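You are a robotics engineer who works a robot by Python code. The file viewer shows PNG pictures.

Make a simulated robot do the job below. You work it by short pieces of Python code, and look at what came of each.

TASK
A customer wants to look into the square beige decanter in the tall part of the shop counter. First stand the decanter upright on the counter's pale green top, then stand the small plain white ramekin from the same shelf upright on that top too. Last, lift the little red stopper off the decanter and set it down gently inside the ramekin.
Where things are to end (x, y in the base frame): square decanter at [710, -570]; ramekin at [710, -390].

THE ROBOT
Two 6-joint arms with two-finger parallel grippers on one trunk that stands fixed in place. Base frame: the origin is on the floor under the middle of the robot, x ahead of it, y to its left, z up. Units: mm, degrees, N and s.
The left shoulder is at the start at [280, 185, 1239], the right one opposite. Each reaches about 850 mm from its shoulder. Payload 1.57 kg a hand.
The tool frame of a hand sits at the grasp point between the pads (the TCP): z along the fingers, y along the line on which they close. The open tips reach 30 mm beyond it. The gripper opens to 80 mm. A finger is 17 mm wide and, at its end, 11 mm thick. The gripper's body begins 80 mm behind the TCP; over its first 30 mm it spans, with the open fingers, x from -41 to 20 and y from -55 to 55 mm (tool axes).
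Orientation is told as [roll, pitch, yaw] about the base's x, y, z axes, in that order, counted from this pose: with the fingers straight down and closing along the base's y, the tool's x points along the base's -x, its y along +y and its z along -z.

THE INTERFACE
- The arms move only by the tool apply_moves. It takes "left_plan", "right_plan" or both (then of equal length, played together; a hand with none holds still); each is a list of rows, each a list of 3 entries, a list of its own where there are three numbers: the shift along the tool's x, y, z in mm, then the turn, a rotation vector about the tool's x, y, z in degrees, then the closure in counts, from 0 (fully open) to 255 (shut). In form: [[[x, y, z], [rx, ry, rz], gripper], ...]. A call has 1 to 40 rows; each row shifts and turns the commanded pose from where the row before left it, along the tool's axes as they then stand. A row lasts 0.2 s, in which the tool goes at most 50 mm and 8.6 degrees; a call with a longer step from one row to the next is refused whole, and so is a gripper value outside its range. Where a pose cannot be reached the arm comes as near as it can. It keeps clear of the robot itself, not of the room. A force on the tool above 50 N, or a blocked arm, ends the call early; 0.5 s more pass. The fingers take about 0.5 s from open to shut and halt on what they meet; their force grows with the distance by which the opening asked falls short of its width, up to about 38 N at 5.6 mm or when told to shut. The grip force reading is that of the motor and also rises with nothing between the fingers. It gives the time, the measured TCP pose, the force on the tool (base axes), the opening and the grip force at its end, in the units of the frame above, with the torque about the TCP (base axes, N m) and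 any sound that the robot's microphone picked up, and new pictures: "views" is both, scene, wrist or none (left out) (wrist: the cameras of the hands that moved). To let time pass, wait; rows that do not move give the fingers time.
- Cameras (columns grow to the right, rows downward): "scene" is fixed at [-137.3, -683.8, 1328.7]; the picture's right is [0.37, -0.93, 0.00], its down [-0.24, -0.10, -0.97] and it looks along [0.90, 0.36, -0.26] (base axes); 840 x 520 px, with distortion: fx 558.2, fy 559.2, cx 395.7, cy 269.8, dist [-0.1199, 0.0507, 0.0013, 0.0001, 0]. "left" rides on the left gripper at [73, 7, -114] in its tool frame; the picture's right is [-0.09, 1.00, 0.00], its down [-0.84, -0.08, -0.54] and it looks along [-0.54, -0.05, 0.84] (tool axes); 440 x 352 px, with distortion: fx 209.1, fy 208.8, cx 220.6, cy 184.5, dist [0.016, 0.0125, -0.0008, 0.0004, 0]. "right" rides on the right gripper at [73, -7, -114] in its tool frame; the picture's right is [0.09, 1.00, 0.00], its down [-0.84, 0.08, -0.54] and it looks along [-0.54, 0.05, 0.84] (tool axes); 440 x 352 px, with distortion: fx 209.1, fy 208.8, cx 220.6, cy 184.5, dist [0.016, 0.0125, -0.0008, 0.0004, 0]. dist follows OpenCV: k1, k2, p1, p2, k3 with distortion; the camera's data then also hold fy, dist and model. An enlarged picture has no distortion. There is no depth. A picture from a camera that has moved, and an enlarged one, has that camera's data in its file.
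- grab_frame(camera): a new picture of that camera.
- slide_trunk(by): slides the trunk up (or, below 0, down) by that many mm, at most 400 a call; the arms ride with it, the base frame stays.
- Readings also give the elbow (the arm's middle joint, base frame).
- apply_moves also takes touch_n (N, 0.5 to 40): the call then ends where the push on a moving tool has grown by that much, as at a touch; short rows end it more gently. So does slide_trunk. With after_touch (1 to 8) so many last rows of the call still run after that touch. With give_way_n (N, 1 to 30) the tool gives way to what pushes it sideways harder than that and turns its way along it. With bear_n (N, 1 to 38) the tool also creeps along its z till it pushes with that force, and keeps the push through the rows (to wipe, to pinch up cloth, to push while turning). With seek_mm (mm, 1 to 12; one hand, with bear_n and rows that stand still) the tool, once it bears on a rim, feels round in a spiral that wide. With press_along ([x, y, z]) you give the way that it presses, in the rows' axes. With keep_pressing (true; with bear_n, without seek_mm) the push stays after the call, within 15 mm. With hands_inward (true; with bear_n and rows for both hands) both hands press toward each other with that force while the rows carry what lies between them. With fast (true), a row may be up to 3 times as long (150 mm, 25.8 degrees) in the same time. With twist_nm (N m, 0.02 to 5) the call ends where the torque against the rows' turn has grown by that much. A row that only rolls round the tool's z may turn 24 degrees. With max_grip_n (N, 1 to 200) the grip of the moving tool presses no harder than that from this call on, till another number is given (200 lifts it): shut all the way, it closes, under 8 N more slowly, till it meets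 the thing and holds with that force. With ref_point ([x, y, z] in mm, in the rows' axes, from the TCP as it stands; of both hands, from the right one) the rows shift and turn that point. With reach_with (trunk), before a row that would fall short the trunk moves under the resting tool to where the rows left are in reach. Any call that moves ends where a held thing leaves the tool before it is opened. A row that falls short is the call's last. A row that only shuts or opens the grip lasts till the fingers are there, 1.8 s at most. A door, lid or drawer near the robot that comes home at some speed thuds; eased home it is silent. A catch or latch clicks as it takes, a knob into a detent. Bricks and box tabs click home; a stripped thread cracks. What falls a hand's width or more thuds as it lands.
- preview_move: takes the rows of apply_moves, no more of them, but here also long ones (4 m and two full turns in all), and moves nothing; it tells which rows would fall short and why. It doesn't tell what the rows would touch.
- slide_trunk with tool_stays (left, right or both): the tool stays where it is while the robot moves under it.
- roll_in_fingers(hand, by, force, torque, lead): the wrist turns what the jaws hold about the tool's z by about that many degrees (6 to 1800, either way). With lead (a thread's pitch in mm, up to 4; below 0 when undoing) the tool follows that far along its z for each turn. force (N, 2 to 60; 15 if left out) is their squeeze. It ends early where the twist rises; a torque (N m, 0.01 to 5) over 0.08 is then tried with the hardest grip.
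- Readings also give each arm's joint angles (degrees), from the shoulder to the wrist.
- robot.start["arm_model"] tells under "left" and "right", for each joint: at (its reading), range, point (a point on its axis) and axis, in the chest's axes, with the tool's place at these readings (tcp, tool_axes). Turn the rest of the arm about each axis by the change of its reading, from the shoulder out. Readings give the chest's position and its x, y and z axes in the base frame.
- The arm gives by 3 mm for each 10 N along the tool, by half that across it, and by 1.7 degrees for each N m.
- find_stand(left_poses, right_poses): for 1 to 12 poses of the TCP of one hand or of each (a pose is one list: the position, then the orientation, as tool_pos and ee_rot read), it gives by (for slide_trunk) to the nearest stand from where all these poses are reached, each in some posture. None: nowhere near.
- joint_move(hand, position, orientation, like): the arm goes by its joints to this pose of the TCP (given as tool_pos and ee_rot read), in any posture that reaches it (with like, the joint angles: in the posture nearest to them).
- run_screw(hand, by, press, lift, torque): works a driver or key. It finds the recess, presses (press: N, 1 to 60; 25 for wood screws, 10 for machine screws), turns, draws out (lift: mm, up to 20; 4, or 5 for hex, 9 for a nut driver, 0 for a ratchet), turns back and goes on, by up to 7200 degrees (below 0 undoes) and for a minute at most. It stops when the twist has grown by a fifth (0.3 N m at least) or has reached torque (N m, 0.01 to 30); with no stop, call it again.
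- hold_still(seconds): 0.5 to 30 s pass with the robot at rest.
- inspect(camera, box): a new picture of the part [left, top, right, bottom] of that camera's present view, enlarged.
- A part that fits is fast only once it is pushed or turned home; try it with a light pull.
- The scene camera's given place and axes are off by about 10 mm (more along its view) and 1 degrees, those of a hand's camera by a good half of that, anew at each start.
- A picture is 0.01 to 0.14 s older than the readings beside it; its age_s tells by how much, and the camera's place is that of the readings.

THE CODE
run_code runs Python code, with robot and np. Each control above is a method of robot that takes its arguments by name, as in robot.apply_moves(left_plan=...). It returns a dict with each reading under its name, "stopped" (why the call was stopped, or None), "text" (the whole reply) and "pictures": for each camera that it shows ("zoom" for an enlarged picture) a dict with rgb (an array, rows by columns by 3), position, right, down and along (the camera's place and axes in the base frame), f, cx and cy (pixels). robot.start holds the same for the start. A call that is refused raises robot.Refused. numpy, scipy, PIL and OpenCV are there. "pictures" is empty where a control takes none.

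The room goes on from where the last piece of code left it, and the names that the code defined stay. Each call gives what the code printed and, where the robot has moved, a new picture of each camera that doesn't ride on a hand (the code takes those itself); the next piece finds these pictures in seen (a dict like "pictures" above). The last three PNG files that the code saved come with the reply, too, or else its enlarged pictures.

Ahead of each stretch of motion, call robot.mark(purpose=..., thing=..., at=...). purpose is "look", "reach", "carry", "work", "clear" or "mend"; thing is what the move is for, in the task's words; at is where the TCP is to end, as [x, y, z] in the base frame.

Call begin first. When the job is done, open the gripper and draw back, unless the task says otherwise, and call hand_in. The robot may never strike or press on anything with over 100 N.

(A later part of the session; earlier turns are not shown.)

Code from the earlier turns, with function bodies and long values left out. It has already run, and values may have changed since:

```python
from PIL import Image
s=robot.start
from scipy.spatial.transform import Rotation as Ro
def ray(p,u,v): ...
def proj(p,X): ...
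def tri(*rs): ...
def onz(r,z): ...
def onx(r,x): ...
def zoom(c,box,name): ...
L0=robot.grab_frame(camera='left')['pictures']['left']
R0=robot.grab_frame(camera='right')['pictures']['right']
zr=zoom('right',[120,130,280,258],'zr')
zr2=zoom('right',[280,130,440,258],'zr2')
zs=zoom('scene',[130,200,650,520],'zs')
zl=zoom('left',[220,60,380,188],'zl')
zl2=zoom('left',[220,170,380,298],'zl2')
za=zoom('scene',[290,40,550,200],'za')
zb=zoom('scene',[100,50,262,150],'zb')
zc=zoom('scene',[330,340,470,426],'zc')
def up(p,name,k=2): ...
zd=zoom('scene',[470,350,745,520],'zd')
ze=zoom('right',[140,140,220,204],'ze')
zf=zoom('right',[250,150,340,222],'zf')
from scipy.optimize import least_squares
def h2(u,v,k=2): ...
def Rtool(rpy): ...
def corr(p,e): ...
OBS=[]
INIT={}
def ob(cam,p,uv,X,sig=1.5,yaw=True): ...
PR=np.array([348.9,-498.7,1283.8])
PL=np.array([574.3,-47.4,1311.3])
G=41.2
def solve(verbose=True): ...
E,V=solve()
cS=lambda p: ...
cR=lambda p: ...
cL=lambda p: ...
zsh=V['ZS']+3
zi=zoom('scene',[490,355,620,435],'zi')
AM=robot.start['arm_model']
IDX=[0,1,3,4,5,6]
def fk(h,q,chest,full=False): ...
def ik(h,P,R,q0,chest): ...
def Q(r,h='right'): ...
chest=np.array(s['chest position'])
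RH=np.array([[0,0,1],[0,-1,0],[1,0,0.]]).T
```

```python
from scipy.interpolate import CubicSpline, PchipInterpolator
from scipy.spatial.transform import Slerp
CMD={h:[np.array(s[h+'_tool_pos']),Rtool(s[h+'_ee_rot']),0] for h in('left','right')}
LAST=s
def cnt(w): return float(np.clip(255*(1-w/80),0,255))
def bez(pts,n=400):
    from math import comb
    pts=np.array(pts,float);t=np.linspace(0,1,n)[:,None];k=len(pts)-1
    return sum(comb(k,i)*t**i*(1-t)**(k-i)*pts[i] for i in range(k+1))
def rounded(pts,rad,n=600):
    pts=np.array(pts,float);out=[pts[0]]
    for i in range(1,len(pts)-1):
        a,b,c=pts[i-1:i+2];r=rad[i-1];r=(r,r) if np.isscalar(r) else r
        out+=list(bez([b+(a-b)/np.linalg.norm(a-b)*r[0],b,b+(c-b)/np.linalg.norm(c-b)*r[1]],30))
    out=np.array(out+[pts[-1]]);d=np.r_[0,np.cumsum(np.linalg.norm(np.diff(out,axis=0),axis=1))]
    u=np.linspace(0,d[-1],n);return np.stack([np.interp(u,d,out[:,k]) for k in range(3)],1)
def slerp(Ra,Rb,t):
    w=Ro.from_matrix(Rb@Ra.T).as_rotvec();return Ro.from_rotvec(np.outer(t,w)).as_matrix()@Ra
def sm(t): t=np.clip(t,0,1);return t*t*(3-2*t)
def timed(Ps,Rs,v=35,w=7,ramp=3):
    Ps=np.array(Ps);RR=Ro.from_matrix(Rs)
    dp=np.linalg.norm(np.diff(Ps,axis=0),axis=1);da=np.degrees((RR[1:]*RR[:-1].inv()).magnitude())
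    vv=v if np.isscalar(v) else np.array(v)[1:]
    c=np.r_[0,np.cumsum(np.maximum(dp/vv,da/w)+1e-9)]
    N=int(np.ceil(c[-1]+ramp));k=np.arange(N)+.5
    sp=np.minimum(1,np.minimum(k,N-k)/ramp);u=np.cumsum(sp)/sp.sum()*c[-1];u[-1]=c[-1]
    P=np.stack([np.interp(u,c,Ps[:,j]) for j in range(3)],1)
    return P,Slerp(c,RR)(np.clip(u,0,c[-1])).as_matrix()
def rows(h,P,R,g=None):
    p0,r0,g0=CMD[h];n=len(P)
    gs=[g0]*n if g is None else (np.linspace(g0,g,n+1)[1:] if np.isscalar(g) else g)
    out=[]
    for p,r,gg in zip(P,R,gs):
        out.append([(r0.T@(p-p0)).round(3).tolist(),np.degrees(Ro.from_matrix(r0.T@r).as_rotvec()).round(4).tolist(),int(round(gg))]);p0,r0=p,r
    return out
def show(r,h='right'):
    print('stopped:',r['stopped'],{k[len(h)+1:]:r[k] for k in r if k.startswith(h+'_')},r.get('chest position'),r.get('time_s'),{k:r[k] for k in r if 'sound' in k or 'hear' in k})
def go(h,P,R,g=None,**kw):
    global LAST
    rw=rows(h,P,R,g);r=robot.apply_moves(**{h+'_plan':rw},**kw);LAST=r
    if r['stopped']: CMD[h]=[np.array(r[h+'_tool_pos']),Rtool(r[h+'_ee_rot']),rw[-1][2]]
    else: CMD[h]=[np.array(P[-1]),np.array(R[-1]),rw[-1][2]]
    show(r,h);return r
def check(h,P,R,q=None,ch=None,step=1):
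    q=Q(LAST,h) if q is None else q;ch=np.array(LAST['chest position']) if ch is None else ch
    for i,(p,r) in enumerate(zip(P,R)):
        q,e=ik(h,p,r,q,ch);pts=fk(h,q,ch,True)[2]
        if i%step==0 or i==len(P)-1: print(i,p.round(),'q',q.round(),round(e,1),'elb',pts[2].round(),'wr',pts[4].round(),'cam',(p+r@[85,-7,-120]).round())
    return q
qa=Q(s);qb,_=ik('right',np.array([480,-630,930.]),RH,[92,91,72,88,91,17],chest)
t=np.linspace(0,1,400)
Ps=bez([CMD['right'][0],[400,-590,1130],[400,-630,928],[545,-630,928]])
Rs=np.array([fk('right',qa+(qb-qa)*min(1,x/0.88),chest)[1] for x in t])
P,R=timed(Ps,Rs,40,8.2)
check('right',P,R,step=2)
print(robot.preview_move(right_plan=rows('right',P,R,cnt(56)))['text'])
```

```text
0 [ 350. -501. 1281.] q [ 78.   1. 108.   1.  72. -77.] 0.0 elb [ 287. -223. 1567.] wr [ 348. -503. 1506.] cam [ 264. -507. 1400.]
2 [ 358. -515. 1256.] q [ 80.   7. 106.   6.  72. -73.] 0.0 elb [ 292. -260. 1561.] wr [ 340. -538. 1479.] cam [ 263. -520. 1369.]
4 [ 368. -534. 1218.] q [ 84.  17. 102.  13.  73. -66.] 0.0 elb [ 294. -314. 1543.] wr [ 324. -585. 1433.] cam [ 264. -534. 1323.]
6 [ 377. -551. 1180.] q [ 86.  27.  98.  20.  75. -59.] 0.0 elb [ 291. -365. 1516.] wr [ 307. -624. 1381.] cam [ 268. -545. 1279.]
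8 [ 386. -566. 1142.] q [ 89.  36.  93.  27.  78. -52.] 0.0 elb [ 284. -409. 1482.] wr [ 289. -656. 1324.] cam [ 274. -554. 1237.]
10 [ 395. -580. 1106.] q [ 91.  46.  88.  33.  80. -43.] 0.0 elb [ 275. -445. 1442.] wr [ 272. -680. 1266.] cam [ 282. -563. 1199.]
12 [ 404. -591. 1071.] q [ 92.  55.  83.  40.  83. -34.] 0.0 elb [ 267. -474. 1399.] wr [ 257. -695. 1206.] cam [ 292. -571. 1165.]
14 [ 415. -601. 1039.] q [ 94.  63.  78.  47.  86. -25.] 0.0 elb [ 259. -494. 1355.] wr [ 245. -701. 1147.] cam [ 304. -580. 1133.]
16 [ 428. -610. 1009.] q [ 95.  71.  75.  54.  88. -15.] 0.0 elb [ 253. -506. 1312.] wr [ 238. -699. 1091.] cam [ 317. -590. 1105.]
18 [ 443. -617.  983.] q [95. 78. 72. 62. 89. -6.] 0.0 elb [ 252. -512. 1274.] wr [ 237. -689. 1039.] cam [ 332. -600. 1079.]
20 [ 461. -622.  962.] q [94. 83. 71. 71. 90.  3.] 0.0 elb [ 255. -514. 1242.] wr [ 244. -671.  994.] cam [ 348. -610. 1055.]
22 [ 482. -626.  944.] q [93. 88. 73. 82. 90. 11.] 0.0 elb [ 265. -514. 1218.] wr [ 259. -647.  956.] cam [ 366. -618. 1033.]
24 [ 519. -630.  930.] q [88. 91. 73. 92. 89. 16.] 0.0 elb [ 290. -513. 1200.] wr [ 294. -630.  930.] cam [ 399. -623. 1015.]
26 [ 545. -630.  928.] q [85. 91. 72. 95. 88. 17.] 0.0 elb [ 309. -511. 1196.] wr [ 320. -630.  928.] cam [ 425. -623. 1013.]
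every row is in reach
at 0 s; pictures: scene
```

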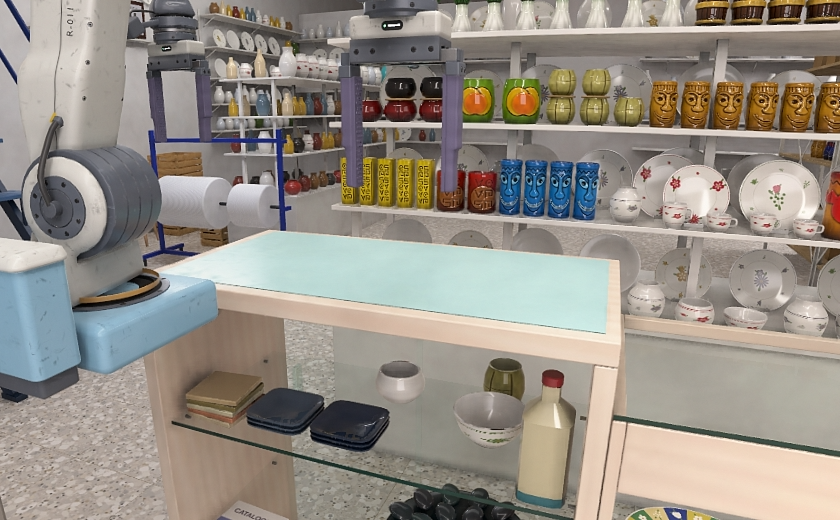

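```python
zp=robot.inspect(camera='scene',box=[230,350,470,498])['pictures']['zoom']
robot.mark(purpose='reach',thing='square beige decanter',at=[625,-630,928])
r=go('right',P,R,cnt(56))
R1=robot.grab_frame(camera='right')['pictures']['right'];up(R1,'R1')
print(proj(cR(R1),[[635,-630,928],[845,-313,790]]))
u,v=proj(cR(R1),[635,-630,935])[0]
z1=zoom('right',[int(u-40),int(v-32),int(u+40),int(v+32)],'z1');up(z1,'z1')
u,v=proj(cR(R1),[845,-313,790])[0]
z2=zoom('right',[int(u-40),int(v-32),int(u+40),int(v+32)],'z2');up(z2,'z2')
```

```text
stopped: None {'tool_pos': [545.3, -629.0, 928.0], 'ee_rot': [-123.7, 89.8, 56.4], 'ft_force': [0.3, -0.1, 0.5], 'torque': [-0.02, 0.02, -0.01], 'grip_width': 56.9, 'grip_force': 0.0, 'joint angles': [84.9, 91.3, 0.0, 71.7, 94.9, 88.6, 17.1], 'elbow': [305.4, -511.2, 1196.2]} [279.0, 0.0, 1238.9] 5.9 {}
[[223.4720021  139.2629622 ]
 [ 68.2993316  155.15899518]]
at 6 s; pictures: scene, R1.png, z1.png, z2.png
```

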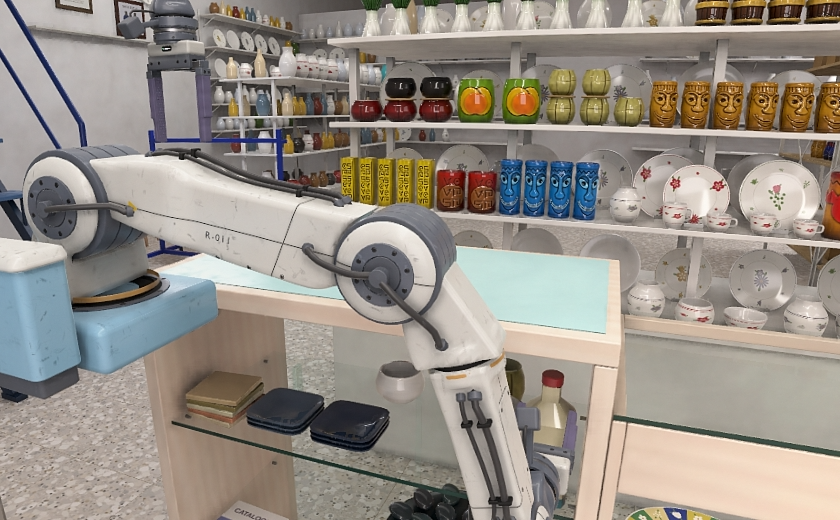

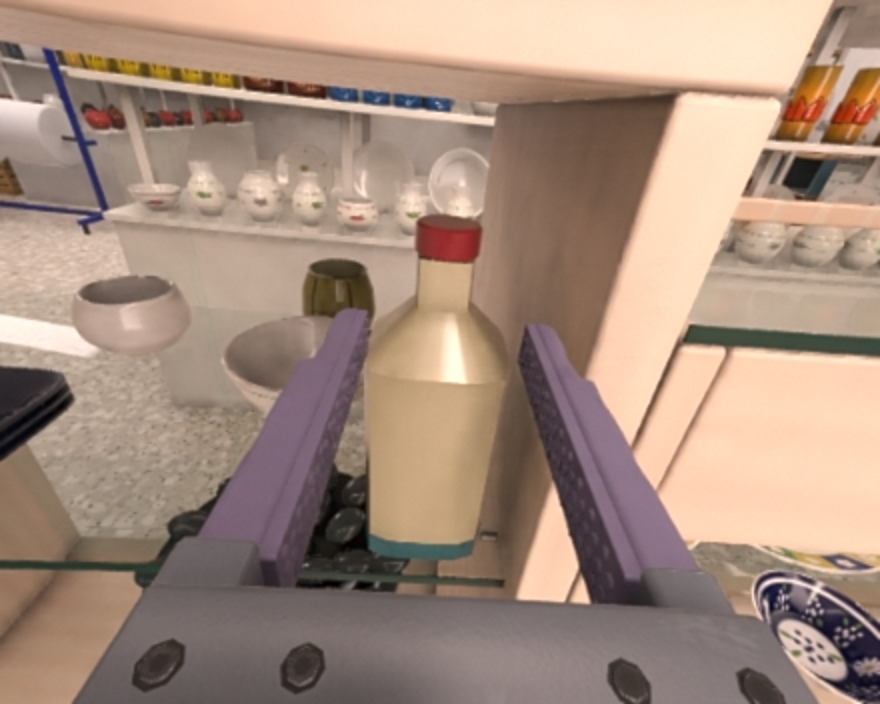

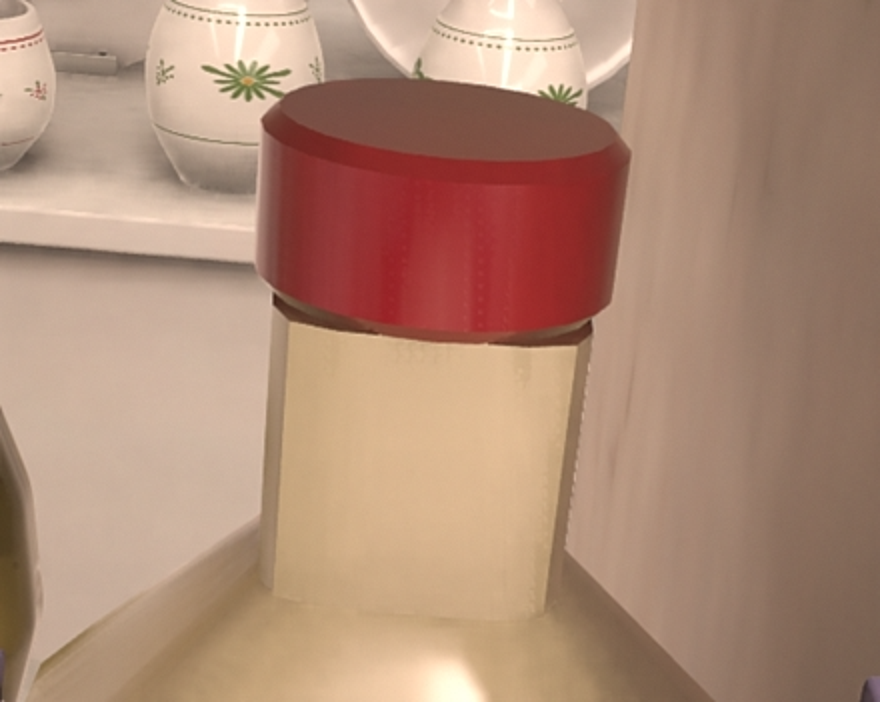

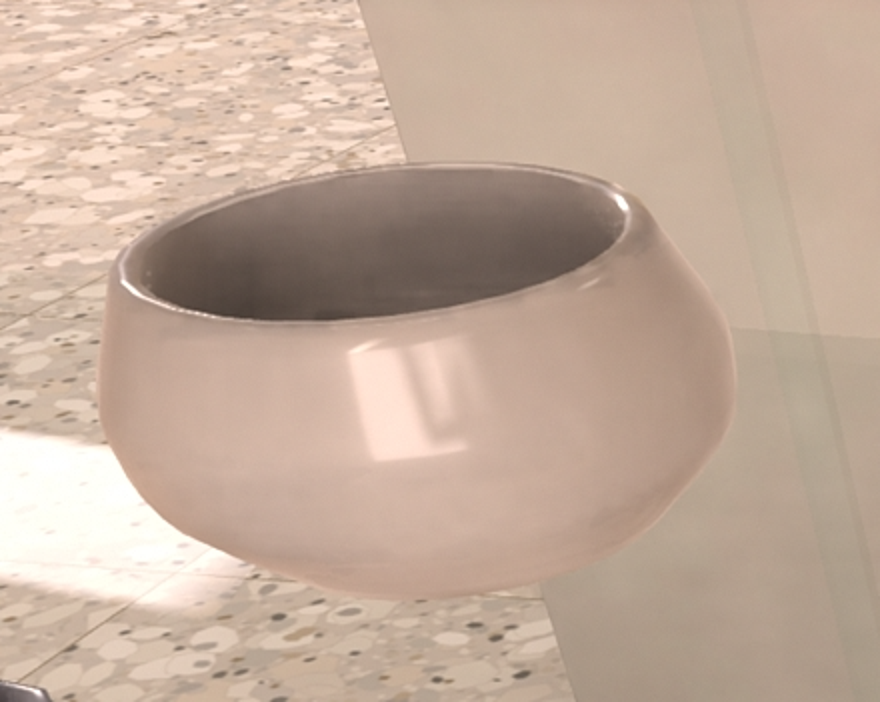

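```python
z3=zoom('right',[170,240,270,320],'z3');up(z3,'z3')
z4=zoom('right',[300,10,420,106],'z4');up(z4,'z4')
z5=zoom('scene',[490,360,640,453],'z5')
```

```text
at 6 s; pictures: z3.png, z4.png, z5.png
```

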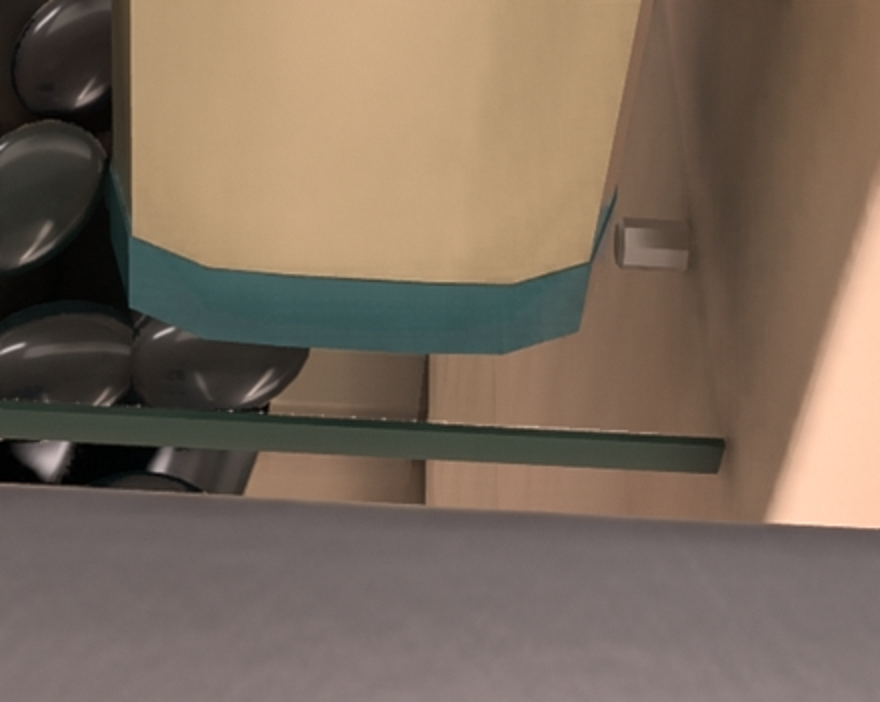

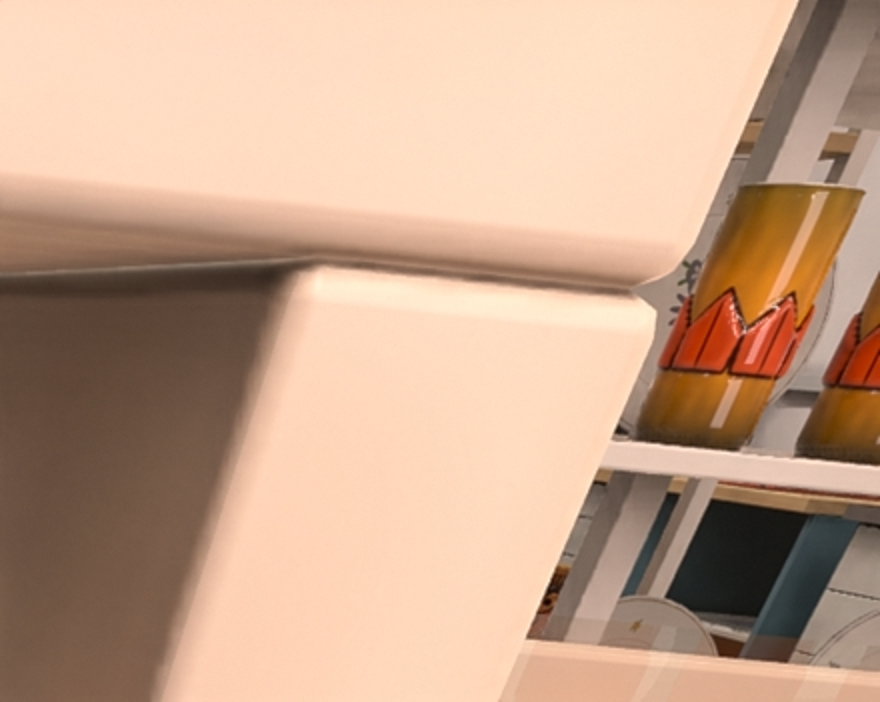

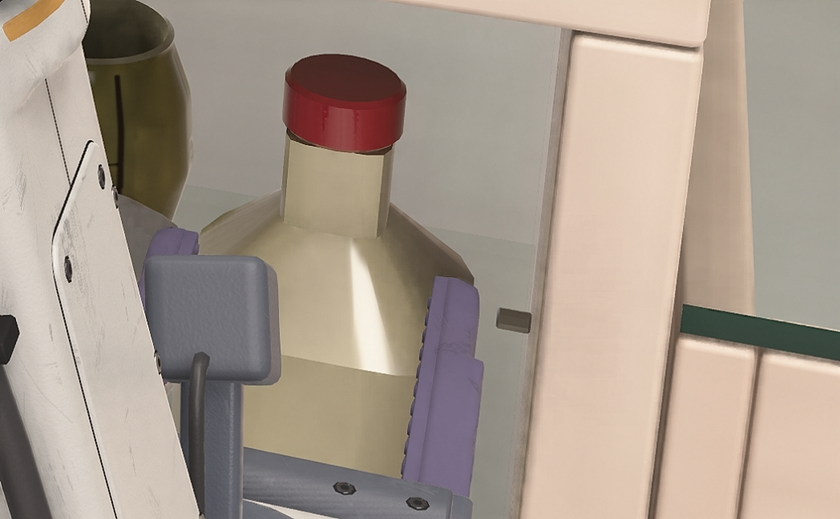

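```python
def pt(name,X0,*obs):
    for k,a in zip('xyz',X0): INIT[name+k]=a
    for cam,p,uv,sig in obs: ob(cam,p,uv,[name+k for k in 'xyz'],sig,False)
pt('ntl',[622,-618,940],('S',zi,(336,195),2),('R',z1,h2(289,321),2))
pt('ntr',[622,-642,940],('S',zi,(446,213),2),('R',z1,h2(578,345),2))
pt('nbl',[622,-618,918],('S',zi,(329,292),3),('R',z1,h2(274,598),3),('R',ze,h2(334,618),2))
pt('nbr',[622,-642,918],('S',zi,(437,310),3),('R',z1,h2(545,614),3),('R',ze,h2(238,613),2))
pt('cap',[635,-630,955],('S',zi,(401,123),2),('R',z1,h2(446,118),2))
pt('bl',[602,-596,752],('R',z3,h2(129,307),2),('R',ze,h2(509,265),2))
pt('bl2',[598,-606,752],('R',z3,h2(207,339),2),('R',ze,h2(473,249),2),('S',zd,(160,445),2))
pt('br',[602,-663,752],('R',z3,h2(579,330),2),('S',zd,(273,464),2))
ob('R',z3,h2(721,456),['SX',[-683],'ZS'],2)
ob('R',z3,h2(10,422),['SX',[-583],'ZS'],2)
ob('R',z4,h2(305,258),['WX0','IY0','ZU'],6)
ob('R',z4,h2(662,285),['WX0','WY0','ZU'],6)
Pn=np.array(LAST['right_tool_pos'])
ob('S',z5,(436,277),Pn+[30,-29.7,8.5],3,False)
ob('S',z5,(198,233),Pn+[30,29.7,8.5],3,False)
E,V=solve()
print('ram rim',tri(ray(cS(zc),422,176),ray(cR(z2),*h2(380,241))))
```

```text
{'S': array([-1.49,  3.04, 12.27, -0.93,  0.65,  0.26]), 'R': array([-0.81,  0.74,  0.54,  1.07, -0.14,  0.16]), 'L': array([ 3.73, -0.36,  5.91,  0.34,  0.24, -0.03])}
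{'ZT': (1045.7, 1.1), 'GX0': (591.3, 1.1), 'GX1': (986.3, 3.3), 'GY0': (-693.6, 1.0), 'GY1': (66.9, 1.4), 'WX0': (568.9, 1.2), 'WY1': (106.7, 2.0), 'WY0': (-713.5, 0.9), 'ZS': (750.7, 2.2), 'SX': (583.8, 1.5), 'ZU': (1009.9, 0.7), 'IY0': (-685.1, 0.8), 'IY1': (63.7, 2.3), 'psi': (0.0, 0.1), 'b1x': (597.7, 5.6), 'b1y': (30.7, 6.5), 'b1z': (811.1, 6.0), 'ntlx': (626.0, 3.6), 'ntly': (-616.3, 0.4), 'ntlz': (940.2, 1.4), 'ntrx': (625.1, 2.9), 'ntry': (-641.1, 0.4), 'ntrz': (940.6, 1.2), 'nblx': (622.6, 2.1), 'nbly': (-616.6, 0.4), 'nblz': (916.2, 1.2), 'nbrx': (623.0, 2.0), 'nbry': (-641.1, 0.5), 'nbrz': (916.5, 1.2), 'capx': (636.6, 2.7), 'capy': (-628.6, 0.4), 'capz': (955.9, 1.0), 'blx': (599.8, 3.6), 'bly': (-595.0, 0.7), 'blz': (754.8, 5.3), 'bl2x': (595.5, 2.1), 'bl2y': (-606.6, 0.6), 'bl2z': (754.5, 2.7), 'brx': (599.1, 2.3), 'bry': (-661.9, 0.7), 'brz': (756.2, 2.8)}
[[0.0, -0.1], [-0.9, 0.9], [0.2, -0.2], [-0.0, 0.4], [-0.0, -0.5], [0.5, -0.1], [-0.0, 0.2], [-0.2, 1.1], [0.2, 0.0], [-0.1, 0.9], [0.0, -0.0], [-0.3, 0.3], [-0.0, -0.8], [0.5, 0.6], [1.1, 0.4], [-1.1, 0.0], [-0.2, -2.0], [-0.0, -0.7], [0.1, 2.1], [-0.0, -0.3], [-0.0, 0.3], [0.0, -0.5], [-0.1, 0.8], [0.0, -0.3], [0.1, -0.0], [-1.2, -1.2], [0.5, -0.2], [-0.1, 0.6], [0.1, 0.5], [0.0, -0.1], [-0.0, -1.4], [0.0, 1.2], [-0.2, 1.1], [0.4, -0.5], [0.8, 0.1], [-1.0, 0.1], [-0.1, -0.2], [-0.0, 0.1], [0.0, -0.0], [0.0, -0.1], [-0.6, 0.4], [0.1, -0.0], [0.2, 0.1], [-0.2, -0.1], [0.1, 0.0], [0.3, 0.3], [-0.2, -0.2], [-0.3, 0.9], [0.4, -0.6], [0.4, 0.1], [0.0, 0.6], [0.0, -0.5], [0.2, 0.1], [-0.3, -0.2], [0.2, 0.1], [-0.0, 0.0], [-0.0, 0.0], [-0.6, -0.1], [-0.4, 0.1], [0.8, 0.2], [0.4, -0.2], [-0.7, 0.3], [-0.0, 0.1], [0.0, -0.3], [-0.6, -0.9], [-0.1, -0.0], [0.4, -1.9], [-0.1, -1.5]]
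ram rim (array([ 840.2, -313.7,  816.1]), [0.2, 0.2])
at 6 s; pictures: none, as the robot has not moved
```

```python
def line(h,P1,R1=None,v=25,w=6,ramp=2):
    p0,r0,_=CMD[h];t=np.linspace(0,1,100)
    return timed(p0+np.outer(t,np.array(P1,float)-p0),slerp(r0,r0 if R1 is None else R1,t),v,w,ramp)
def grip(h,g,n=1,**kw): return go(h,[CMD[h][0]]*n,[CMD[h][1]]*n,[g]*n,**kw)
robot.mark(purpose='reach',thing='square beige decanter',at=[627,-629,928])
P,R=line('right',[627,-629.7,927.5],v=20)
r=go('right',P,R,cnt(46))
if not r['stopped']: r=grip('right',255,max_grip_n=28)
R2=robot.grab_frame(camera='right')['pictures']['right'];up(R2,'R2')
z6=zoom('scene',[490,340,640,433],'z6')
```

```text
stopped: None {'tool_pos': [627.3, -630.7, 928.1], 'ee_rot': [-118.6, 89.8, 61.5], 'ft_force': [0.8, -1.1, 0.8], 'torque': [0.02, 0.02, -0.02], 'grip_width': 45.9, 'grip_force': 0.1, 'joint angles': [74.7, 92.8, 0.0, 66.4, 104.2, 84.7, 20.3], 'elbow': [367.6, -498.4, 1190.5]} [279.0, 0.1, 1238.9] 7.8 {}
stopped: None {'tool_pos': [626.6, -630.3, 929.5], 'ee_rot': [159.6, 89.9, -20.2], 'ft_force': [-0.1, 0.4, 0.0], 'mean force': [0.09, 0.4, 0.55], 'torque': [-0.01, -0.03, 0.0], 'grip_width': 27.8, 'grip_force': 22.7, 'joint angles': [74.7, 92.8, 0.0, 66.5, 104.3, 84.8, 20.0], 'elbow': [367.6, -498.4, 1190.5]} [279.0, 0.2, 1238.9] 9.2 {}
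at 9 s; pictures: scene, R2.png, z6.png
```

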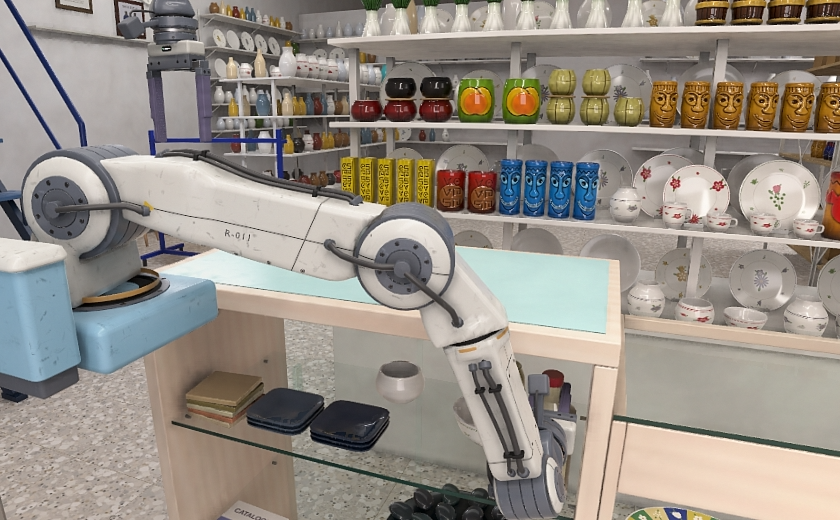

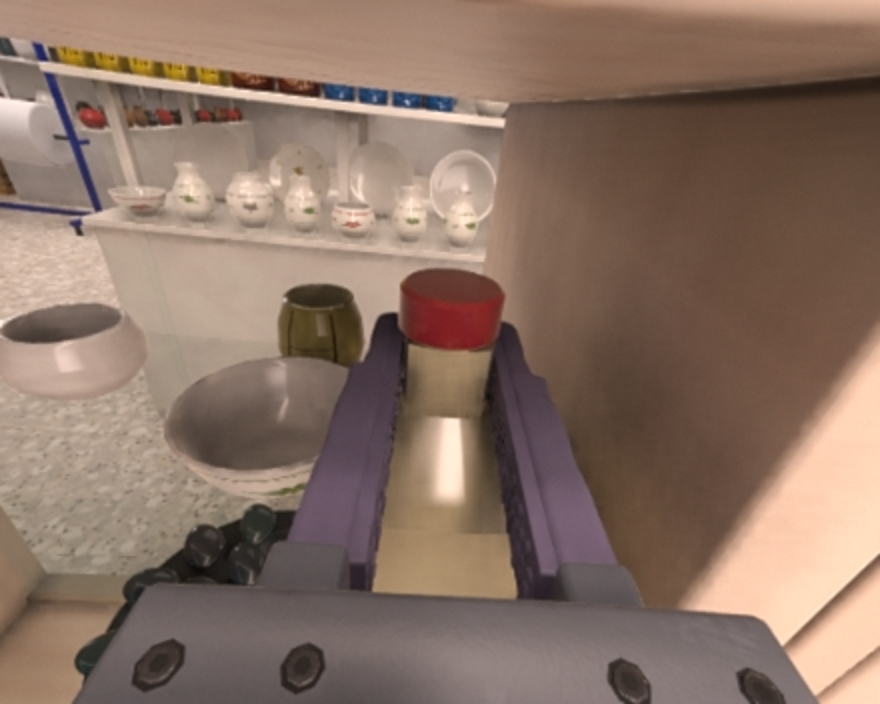

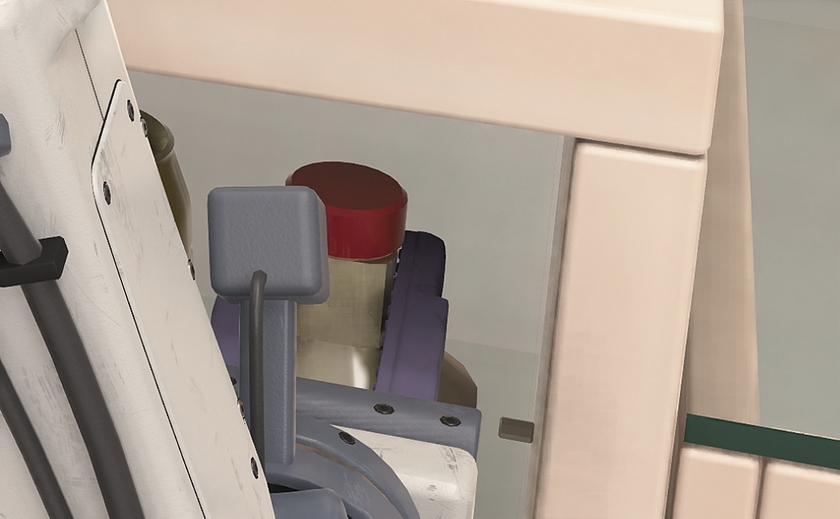

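```python
z7=robot.inspect(camera='right',box=[0,140,90,212])['pictures']['zoom']
zcap0=robot.inspect(camera='right',box=[170,125,280,213])['pictures']['zoom']
robot.mark(purpose='carry',thing='square beige decanter',at=[701,-570,1221])
Ps=rounded([CMD['right'][0],[627,-629.7,945],[480,-624,948]],[(9,15)])
d=np.linalg.norm(Ps-Ps[0],axis=1)
P,R=timed(Ps,[RH]*len(Ps),np.clip(6+d*.6,6,25),ramp=2)
r=go('right',P,R)
R3=robot.grab_frame(camera='right')['pictures']['right'];up(R3,'R3')
zcap1=robot.inspect(camera='right',box=[170,125,280,213])['pictures']['zoom']
Image.fromarray(np.hstack([zcap0['rgb'],zcap1['rgb']])).save('cmp.png')
```

```text
stopped: None {'tool_pos': [480.3, -624.7, 949.1], 'ee_rot': [-93.0, 90.0, 87.2], 'ft_force': [0.2, 0.4, -5.1], 'torque': [0.03, 0.0, 0.0], 'grip_width': 27.9, 'grip_force': 22.6, 'joint angles': [93.2, 87.3, 0.0, 77.3, 86.7, 90.9, 15.3], 'elbow': [259.3, -513.1, 1216.3]} [279.1, -0.1, 1238.9] 11.6 {}
at 12 s; pictures: scene, R3.png, cmp.png
```

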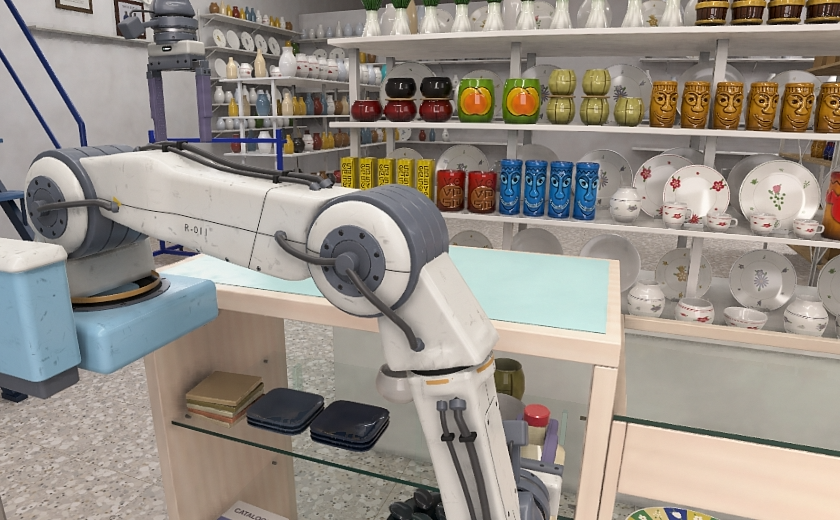

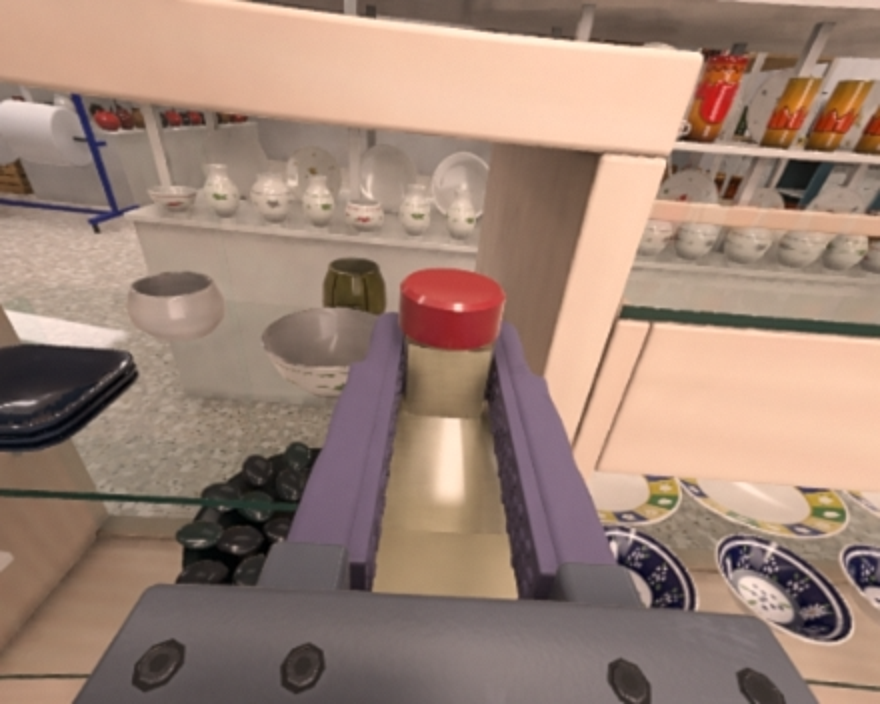

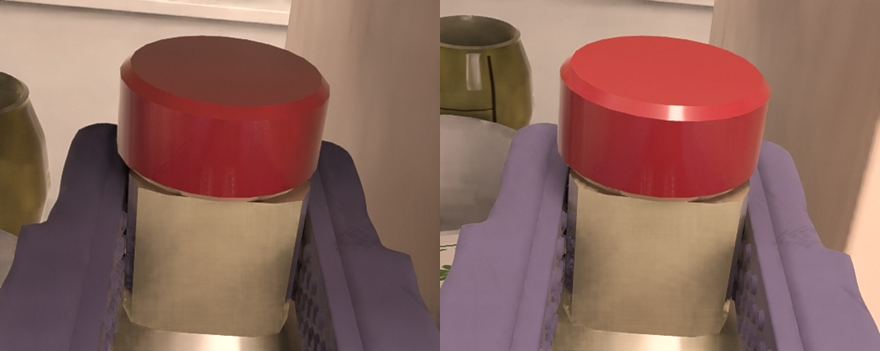

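```python
z8=robot.inspect(camera='right',box=[0,125,130,229])['pictures']['zoom']
print('cap now',tri(ray(cR(zcap0),225,71),ray(cS(zi),401,123),ray(cR(z1),*h2(446,118))))
robot.mark(purpose='carry',thing='square beige decanter',at=[701,-570,1221])
Ps=rounded([CMD['right'][0],[480,-600,1275],[701,-570,1262],[701,-570,1234]],[(105,100),(70,24)])
d=np.linalg.norm(Ps-Ps[-1],axis=1)
P,R=timed(Ps,[RH]*len(Ps),np.clip(10+d*.4,8,38),ramp=3)
pv=robot.preview_move(right_plan=rows('right',P,R))['text'];print(len(P),pv)
if 'every row is in reach' in pv:
    r=go('right',P,R)
R4=robot.grab_frame(camera='right')['pictures']['right'];up(R4,'R4')
z9=zoom('scene',[370,130,680,322],'z9')
L1=robot.grab_frame(camera='left')['pictures']['left'];up(L1,'L1')
```

```text
cap now (array([ 633.6, -629.1,  956.1]), [1.8, 1.1, 0.8])
19 every row is in reach
stopped: None {'tool_pos': [701.2, -570.7, 1235.3], 'ee_rot': [147.7, 90.0, -32.0], 'ft_force': [0.0, 0.2, -5.1], 'torque': [-0.01, 0.02, 0.0], 'grip_width': 27.9, 'grip_force': 22.5, 'joint angles': [63.1, 41.9, 0.0, 105.4, 113.0, 75.9, 29.8], 'elbow': [387.6, -401.7, 1459.1]} [279.1, 0.0, 1238.9] 15.8 {}
at 16 s; pictures: scene, R4.png, z9.png, L1.png
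```

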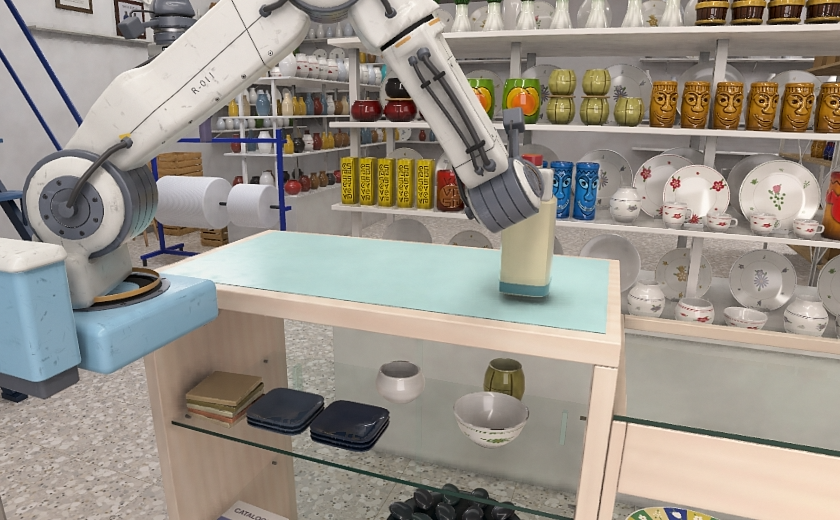

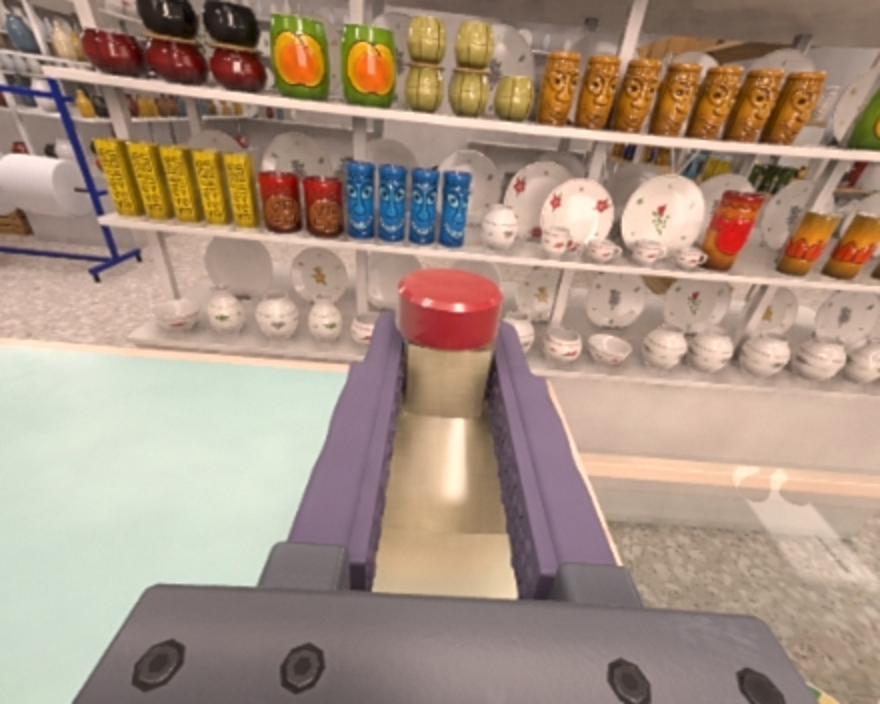

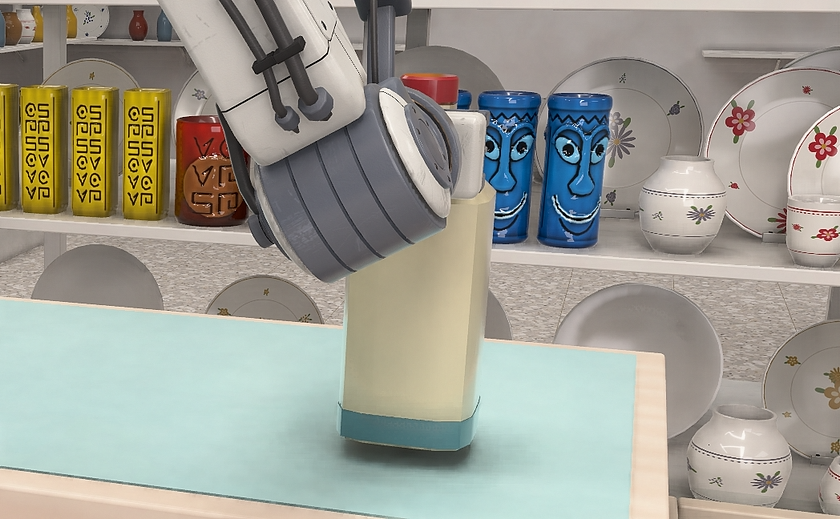

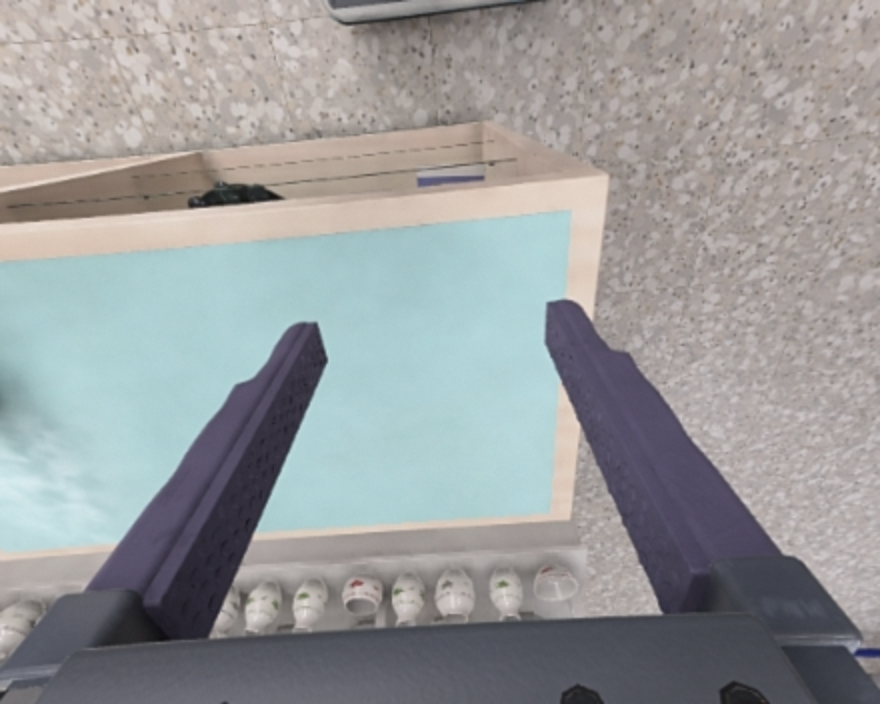

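```python
zsq=1234-np.cumsum([3,3,2]+[1.5]*10)
P=np.array([[702,-570,z] for z in zsq])
r=go('right',P,[RH]*len(P),touch_n=3)
print(r['text'])
```

```text
stopped: stopped in row 8 (right hand): the force on the tool changed by as much as was asked; the commanded pose now lies on the row's line, as far along as the tool got {'tool_pos': [702.1, -570.1, 1222.5], 'ee_rot': [169.1, 89.9, -10.7], 'ft_force': [0.1, 0.1, -2.2], 'torque': [-0.01, -0.03, -0.01], 'grip_width': 27.9, 'grip_force': 23.1, 'joint angles': [63.0, 43.5, 0.0, 105.4, 113.4, 76.6, 28.3], 'elbow': [394.8, -408.0, 1451.1]} [279.1, 0.0, 1238.9] 17.9 {}
time_s: 17.9
left_tool_pos: [574.5, -47.6, 1311.0]
left_ee_rot: [0.0, 0.1, 0.0]
left_ft_force: [0.5, 0.3, 0.7]
left_torque: [0.03, 0.01, 0.01]
left_grip_width: 80.2
left_grip_force: 0.1
left_joint angles: [-38.4, 8.2, 0.0, 93.3, 0.0, 78.5, 38.4]
left_elbow: [344.3, 134.6, 1560.1]
right_tool_pos: [702.1, -570.1, 1222.5]
right_ee_rot: [169.1, 89.9, -10.7]
right_ft_force: [0.1, 0.1, -2.2]
right_torque: [-0.01, -0.03, -0.01]
right_grip_width: 27.9
right_grip_force: 23.1
right_joint angles: [63.0, 43.5, 0.0, 105.4, 113.4, 76.6, 28.3]
right_elbow: [394.8, -408.0, 1451.1]
right joints allow a turn about the tool's z of: [140.0, -200.0]
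trunk travel left (down, up): [-834.0, 156.0]
chest position: [279.1, 0.0, 1238.9]
chest axes: [[1.0, 0.0, -0.0002], [0.0, 1.0, 0.0001], [0.0002, -0.0001, 1.0]]
stopped in row 8 (right hand): the force on the tool changed by as much as was asked; the commanded pose now lies on the row's line, as far along as the tool got
at 18 s; pictures: scene
```

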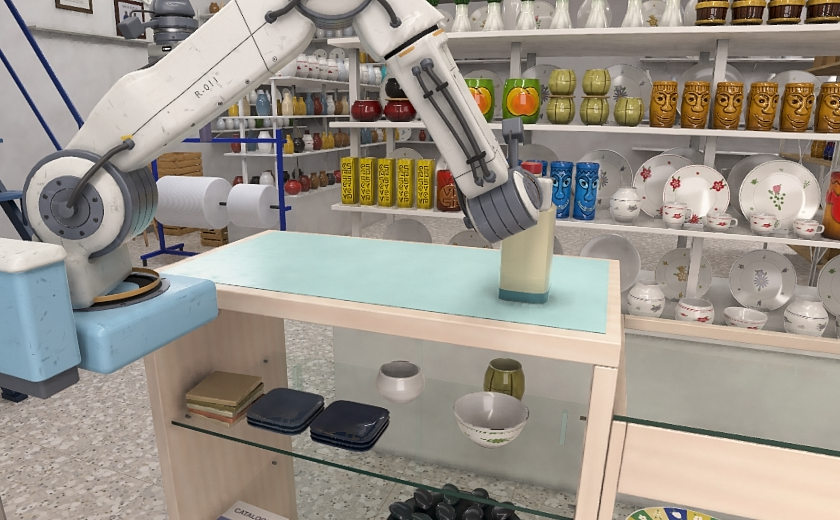

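```python
CMD['right']=[np.array([702,-570,1222.]),RH.copy(),255]
silS=np.array([(299,177),(287,204),(275,231),(273,250),(276,280),(295,321),(340,358),(375,375),(420,381),(465,374),(500,356),(545,318),(565,275),(569,245),(564,218),(548,180),(535,157),(500,136),(422,124),(350,134),(310,157)],float)
silR=np.array([h2(*a) for a in [(110,266),(102,330),(98,390),(102,430),(135,490),(185,535),(240,558),(310,582),(410,599),(480,594),(560,577),(650,529),(722,440),(736,385),(730,325),(690,265),(640,200),(600,176),(450,162),(300,177),(160,222)]])
inS=np.array([(311,183),(533,180),(422,228),(350,216),(495,215)],float)
inR=np.array([h2(*a) for a in [(130,283),(200,314),(300,321),(450,305),(570,272),(627,220)]])
th=np.linspace(0,2*np.pi,120,endpoint=False)
def ring(c,r,z): return np.stack([c[0]+r*np.cos(th),c[1]+r*np.sin(th),0*th+z],1)
from scipy.spatial import ConvexHull
def hd(p,X,pts):
    eq=ConvexHull(proj(p,X)).equations;return (pts@eq[:,:2].T+eq[:,2]).max(1)
def model(x):
    c=x[:2];return np.vstack([ring(c,x[2+2*i],x[3+2*i]) for i in range(5)])
x0=np.array([840,-314, 42,815, 49,795, 50,783, 41,765, 26,753, 38])
def f(x):
    return np.r_[hd(cS(zc),model(x),silS),hd(cR(z2),model(x),silR),hd(cS(zc),ring(x,x[12],x[3]+.5),inS),hd(cR(z2),ring(x,x[12],x[3]+.5),inR),(x-x0)/10,(x[11]-753)]
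o=least_squares(f,x0);RM=o.x;print(RM.round(1),np.abs(o.fun).max())
Image.fromarray(zp['rgb']).save('zp.png');up(z8,'z8')
zq=zoom('scene',[430,345,580,455],'zq')
```

```text
[ 845.7 -311.5   42.2  813.6   51.4  789.1   50.2  776.7   47.1  769.3
   32.   753.1   39. ] 2.261234869021905
at 18 s; pictures: zp.png, z8.png, zq.png
```

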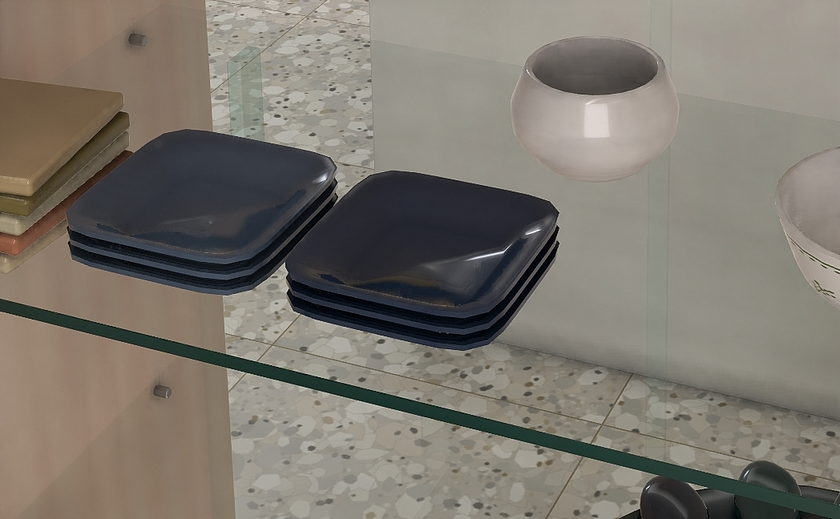

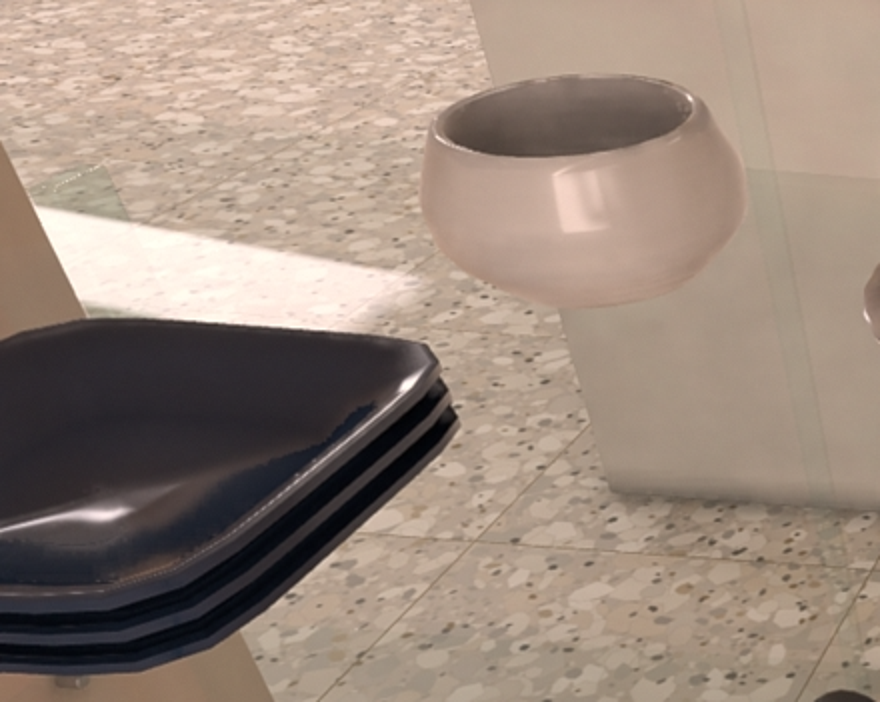

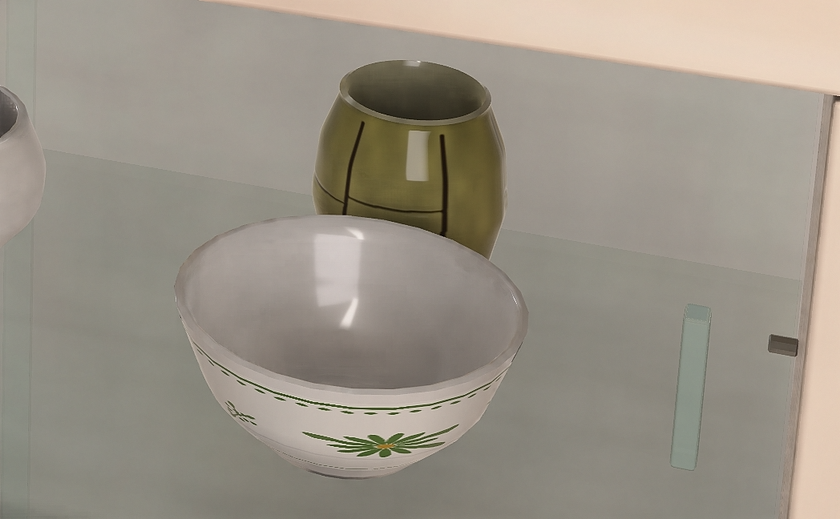

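```python
print('plate far right',tri(ray(cS(zp),558,212),ray(cR(z8),*h2(438,361))))
print('plate far left',tri(ray(cS(zp),390,171),ray(cR(z8),*h2(85,319))))
print('plate near right',tri(ray(cS(zp),463,314),ray(cR(z8),*h2(98,597)),ray(cR(zf),*h2(135,265))))
print([onz(ray(cS(zp),u,v),790) for u,v in [(285,262),(293,278),(463,314),(492,308),(558,212),(390,171)]])
print('bowl',tri(ray(cS(zq),352,303),ray(cR(R3),*h2(335,337))),[onz(ray(cS(zq),u,v),818) for u,v in [(175,290),(528,318)]])
print('cup',tri(ray(cS(zq),416,92),ray(cR(R2),*h2(320,297))))
def pinchR(theta,side,yaw,lean=20):
    t,l=np.radians([theta,lean])
    dn=np.array([0,side*np.sin(l),-np.cos(l)]);ex=np.array([1.,0,0])
    z=np.cos(t)*ex+np.sin(t)*dn;x=np.sin(t)*ex-np.cos(t)*dn
    return Ro.from_euler('z',yaw,degrees=True).as_matrix()@np.stack([x,np.cross(z,x),z],1)
C=np.array([845,-312,814.])
for side in(-1,1):
  for yaw in (0,15,30):
    Rg=pinchR(32,side,yaw);Rz=Ro.from_euler('z',yaw,degrees=True).as_matrix()
    Pg=C+Rz@[-8,side*38,-1]
    print(side,yaw,end=' ');check('right',[Pg],[Rg],np.array([25,20,80,30,40,140.]),np.array([279,0,610.]))
```

```text
plate far right (array([ 720.2, -337.3,  787.8]), [0.3, 0.3])
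plate far left (array([ 729.9, -230.7,  786.5]), [0.1, 0.1])
plate near right (array([ 606.3, -334.3,  793.1]), [1.5, 0.7, 1.0])
[array([ 620.6, -225.2,  790. ]), array([ 609. , -236.5,  790. ]), array([ 610.9, -330.6,  790. ]), array([ 620.7, -341.9,  790. ]), array([ 717.2, -338.6,  790. ]), array([ 724.5, -233.5,  790. ])]
bowl (array([ 810.2, -510.3,  778.6]), [0.6, 0.6]) [array([ 726.5, -456.6,  818. ]), array([ 754.3, -586.6,  818. ])]
cup (array([ 892.1, -518. ,  837.4]), [0.5, 0.5])
-1 0 0 [ 837. -350.  813.] q [ 19.  10.  87.  15.  23. 140.] 0.0 elb [ 368. -215.  927.] wr [ 646. -309.  925.] cam [ 780. -297.  938.]
-1 15 0 [ 847. -351.  813.] q [ 25.  15.  81.  44.  36. 104.] 0.0 elb [ 387. -236.  918.] wr [ 652. -361.  925.] cam [ 779. -314.  938.]
-1 30 0 [ 857. -349.  813.] q [30. 23. 69. 53. 53. 89.] 0.0 elb [ 417. -264.  900.] wr [ 671. -409.  925.] cam [ 781. -331.  938.]
1 0 0 [ 837. -274.  813.] q [ 19.  11.  86.  49.  37. 144.] 0.0 elb [ 369. -217.  926.] wr [ 646. -315.  925.] cam [ 780. -314.  943.]
1 15 0 [ 827. -277.  813.] q [ 26.  16.  80.  57.  55. 129.] 0.0 elb [ 389. -238.  917.] wr [ 654. -366.  925.] cam [ 783. -331.  943.]
1 30 0 [ 819. -283.  813.] q [ 30.  24.  68.  59.  74. 121.] 0.0 elb [ 421. -267.  897.] wr [ 674. -414.  925.] cam [ 790. -346.  943.]
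at 18 s; pictures: none, as the robot has not moved
```

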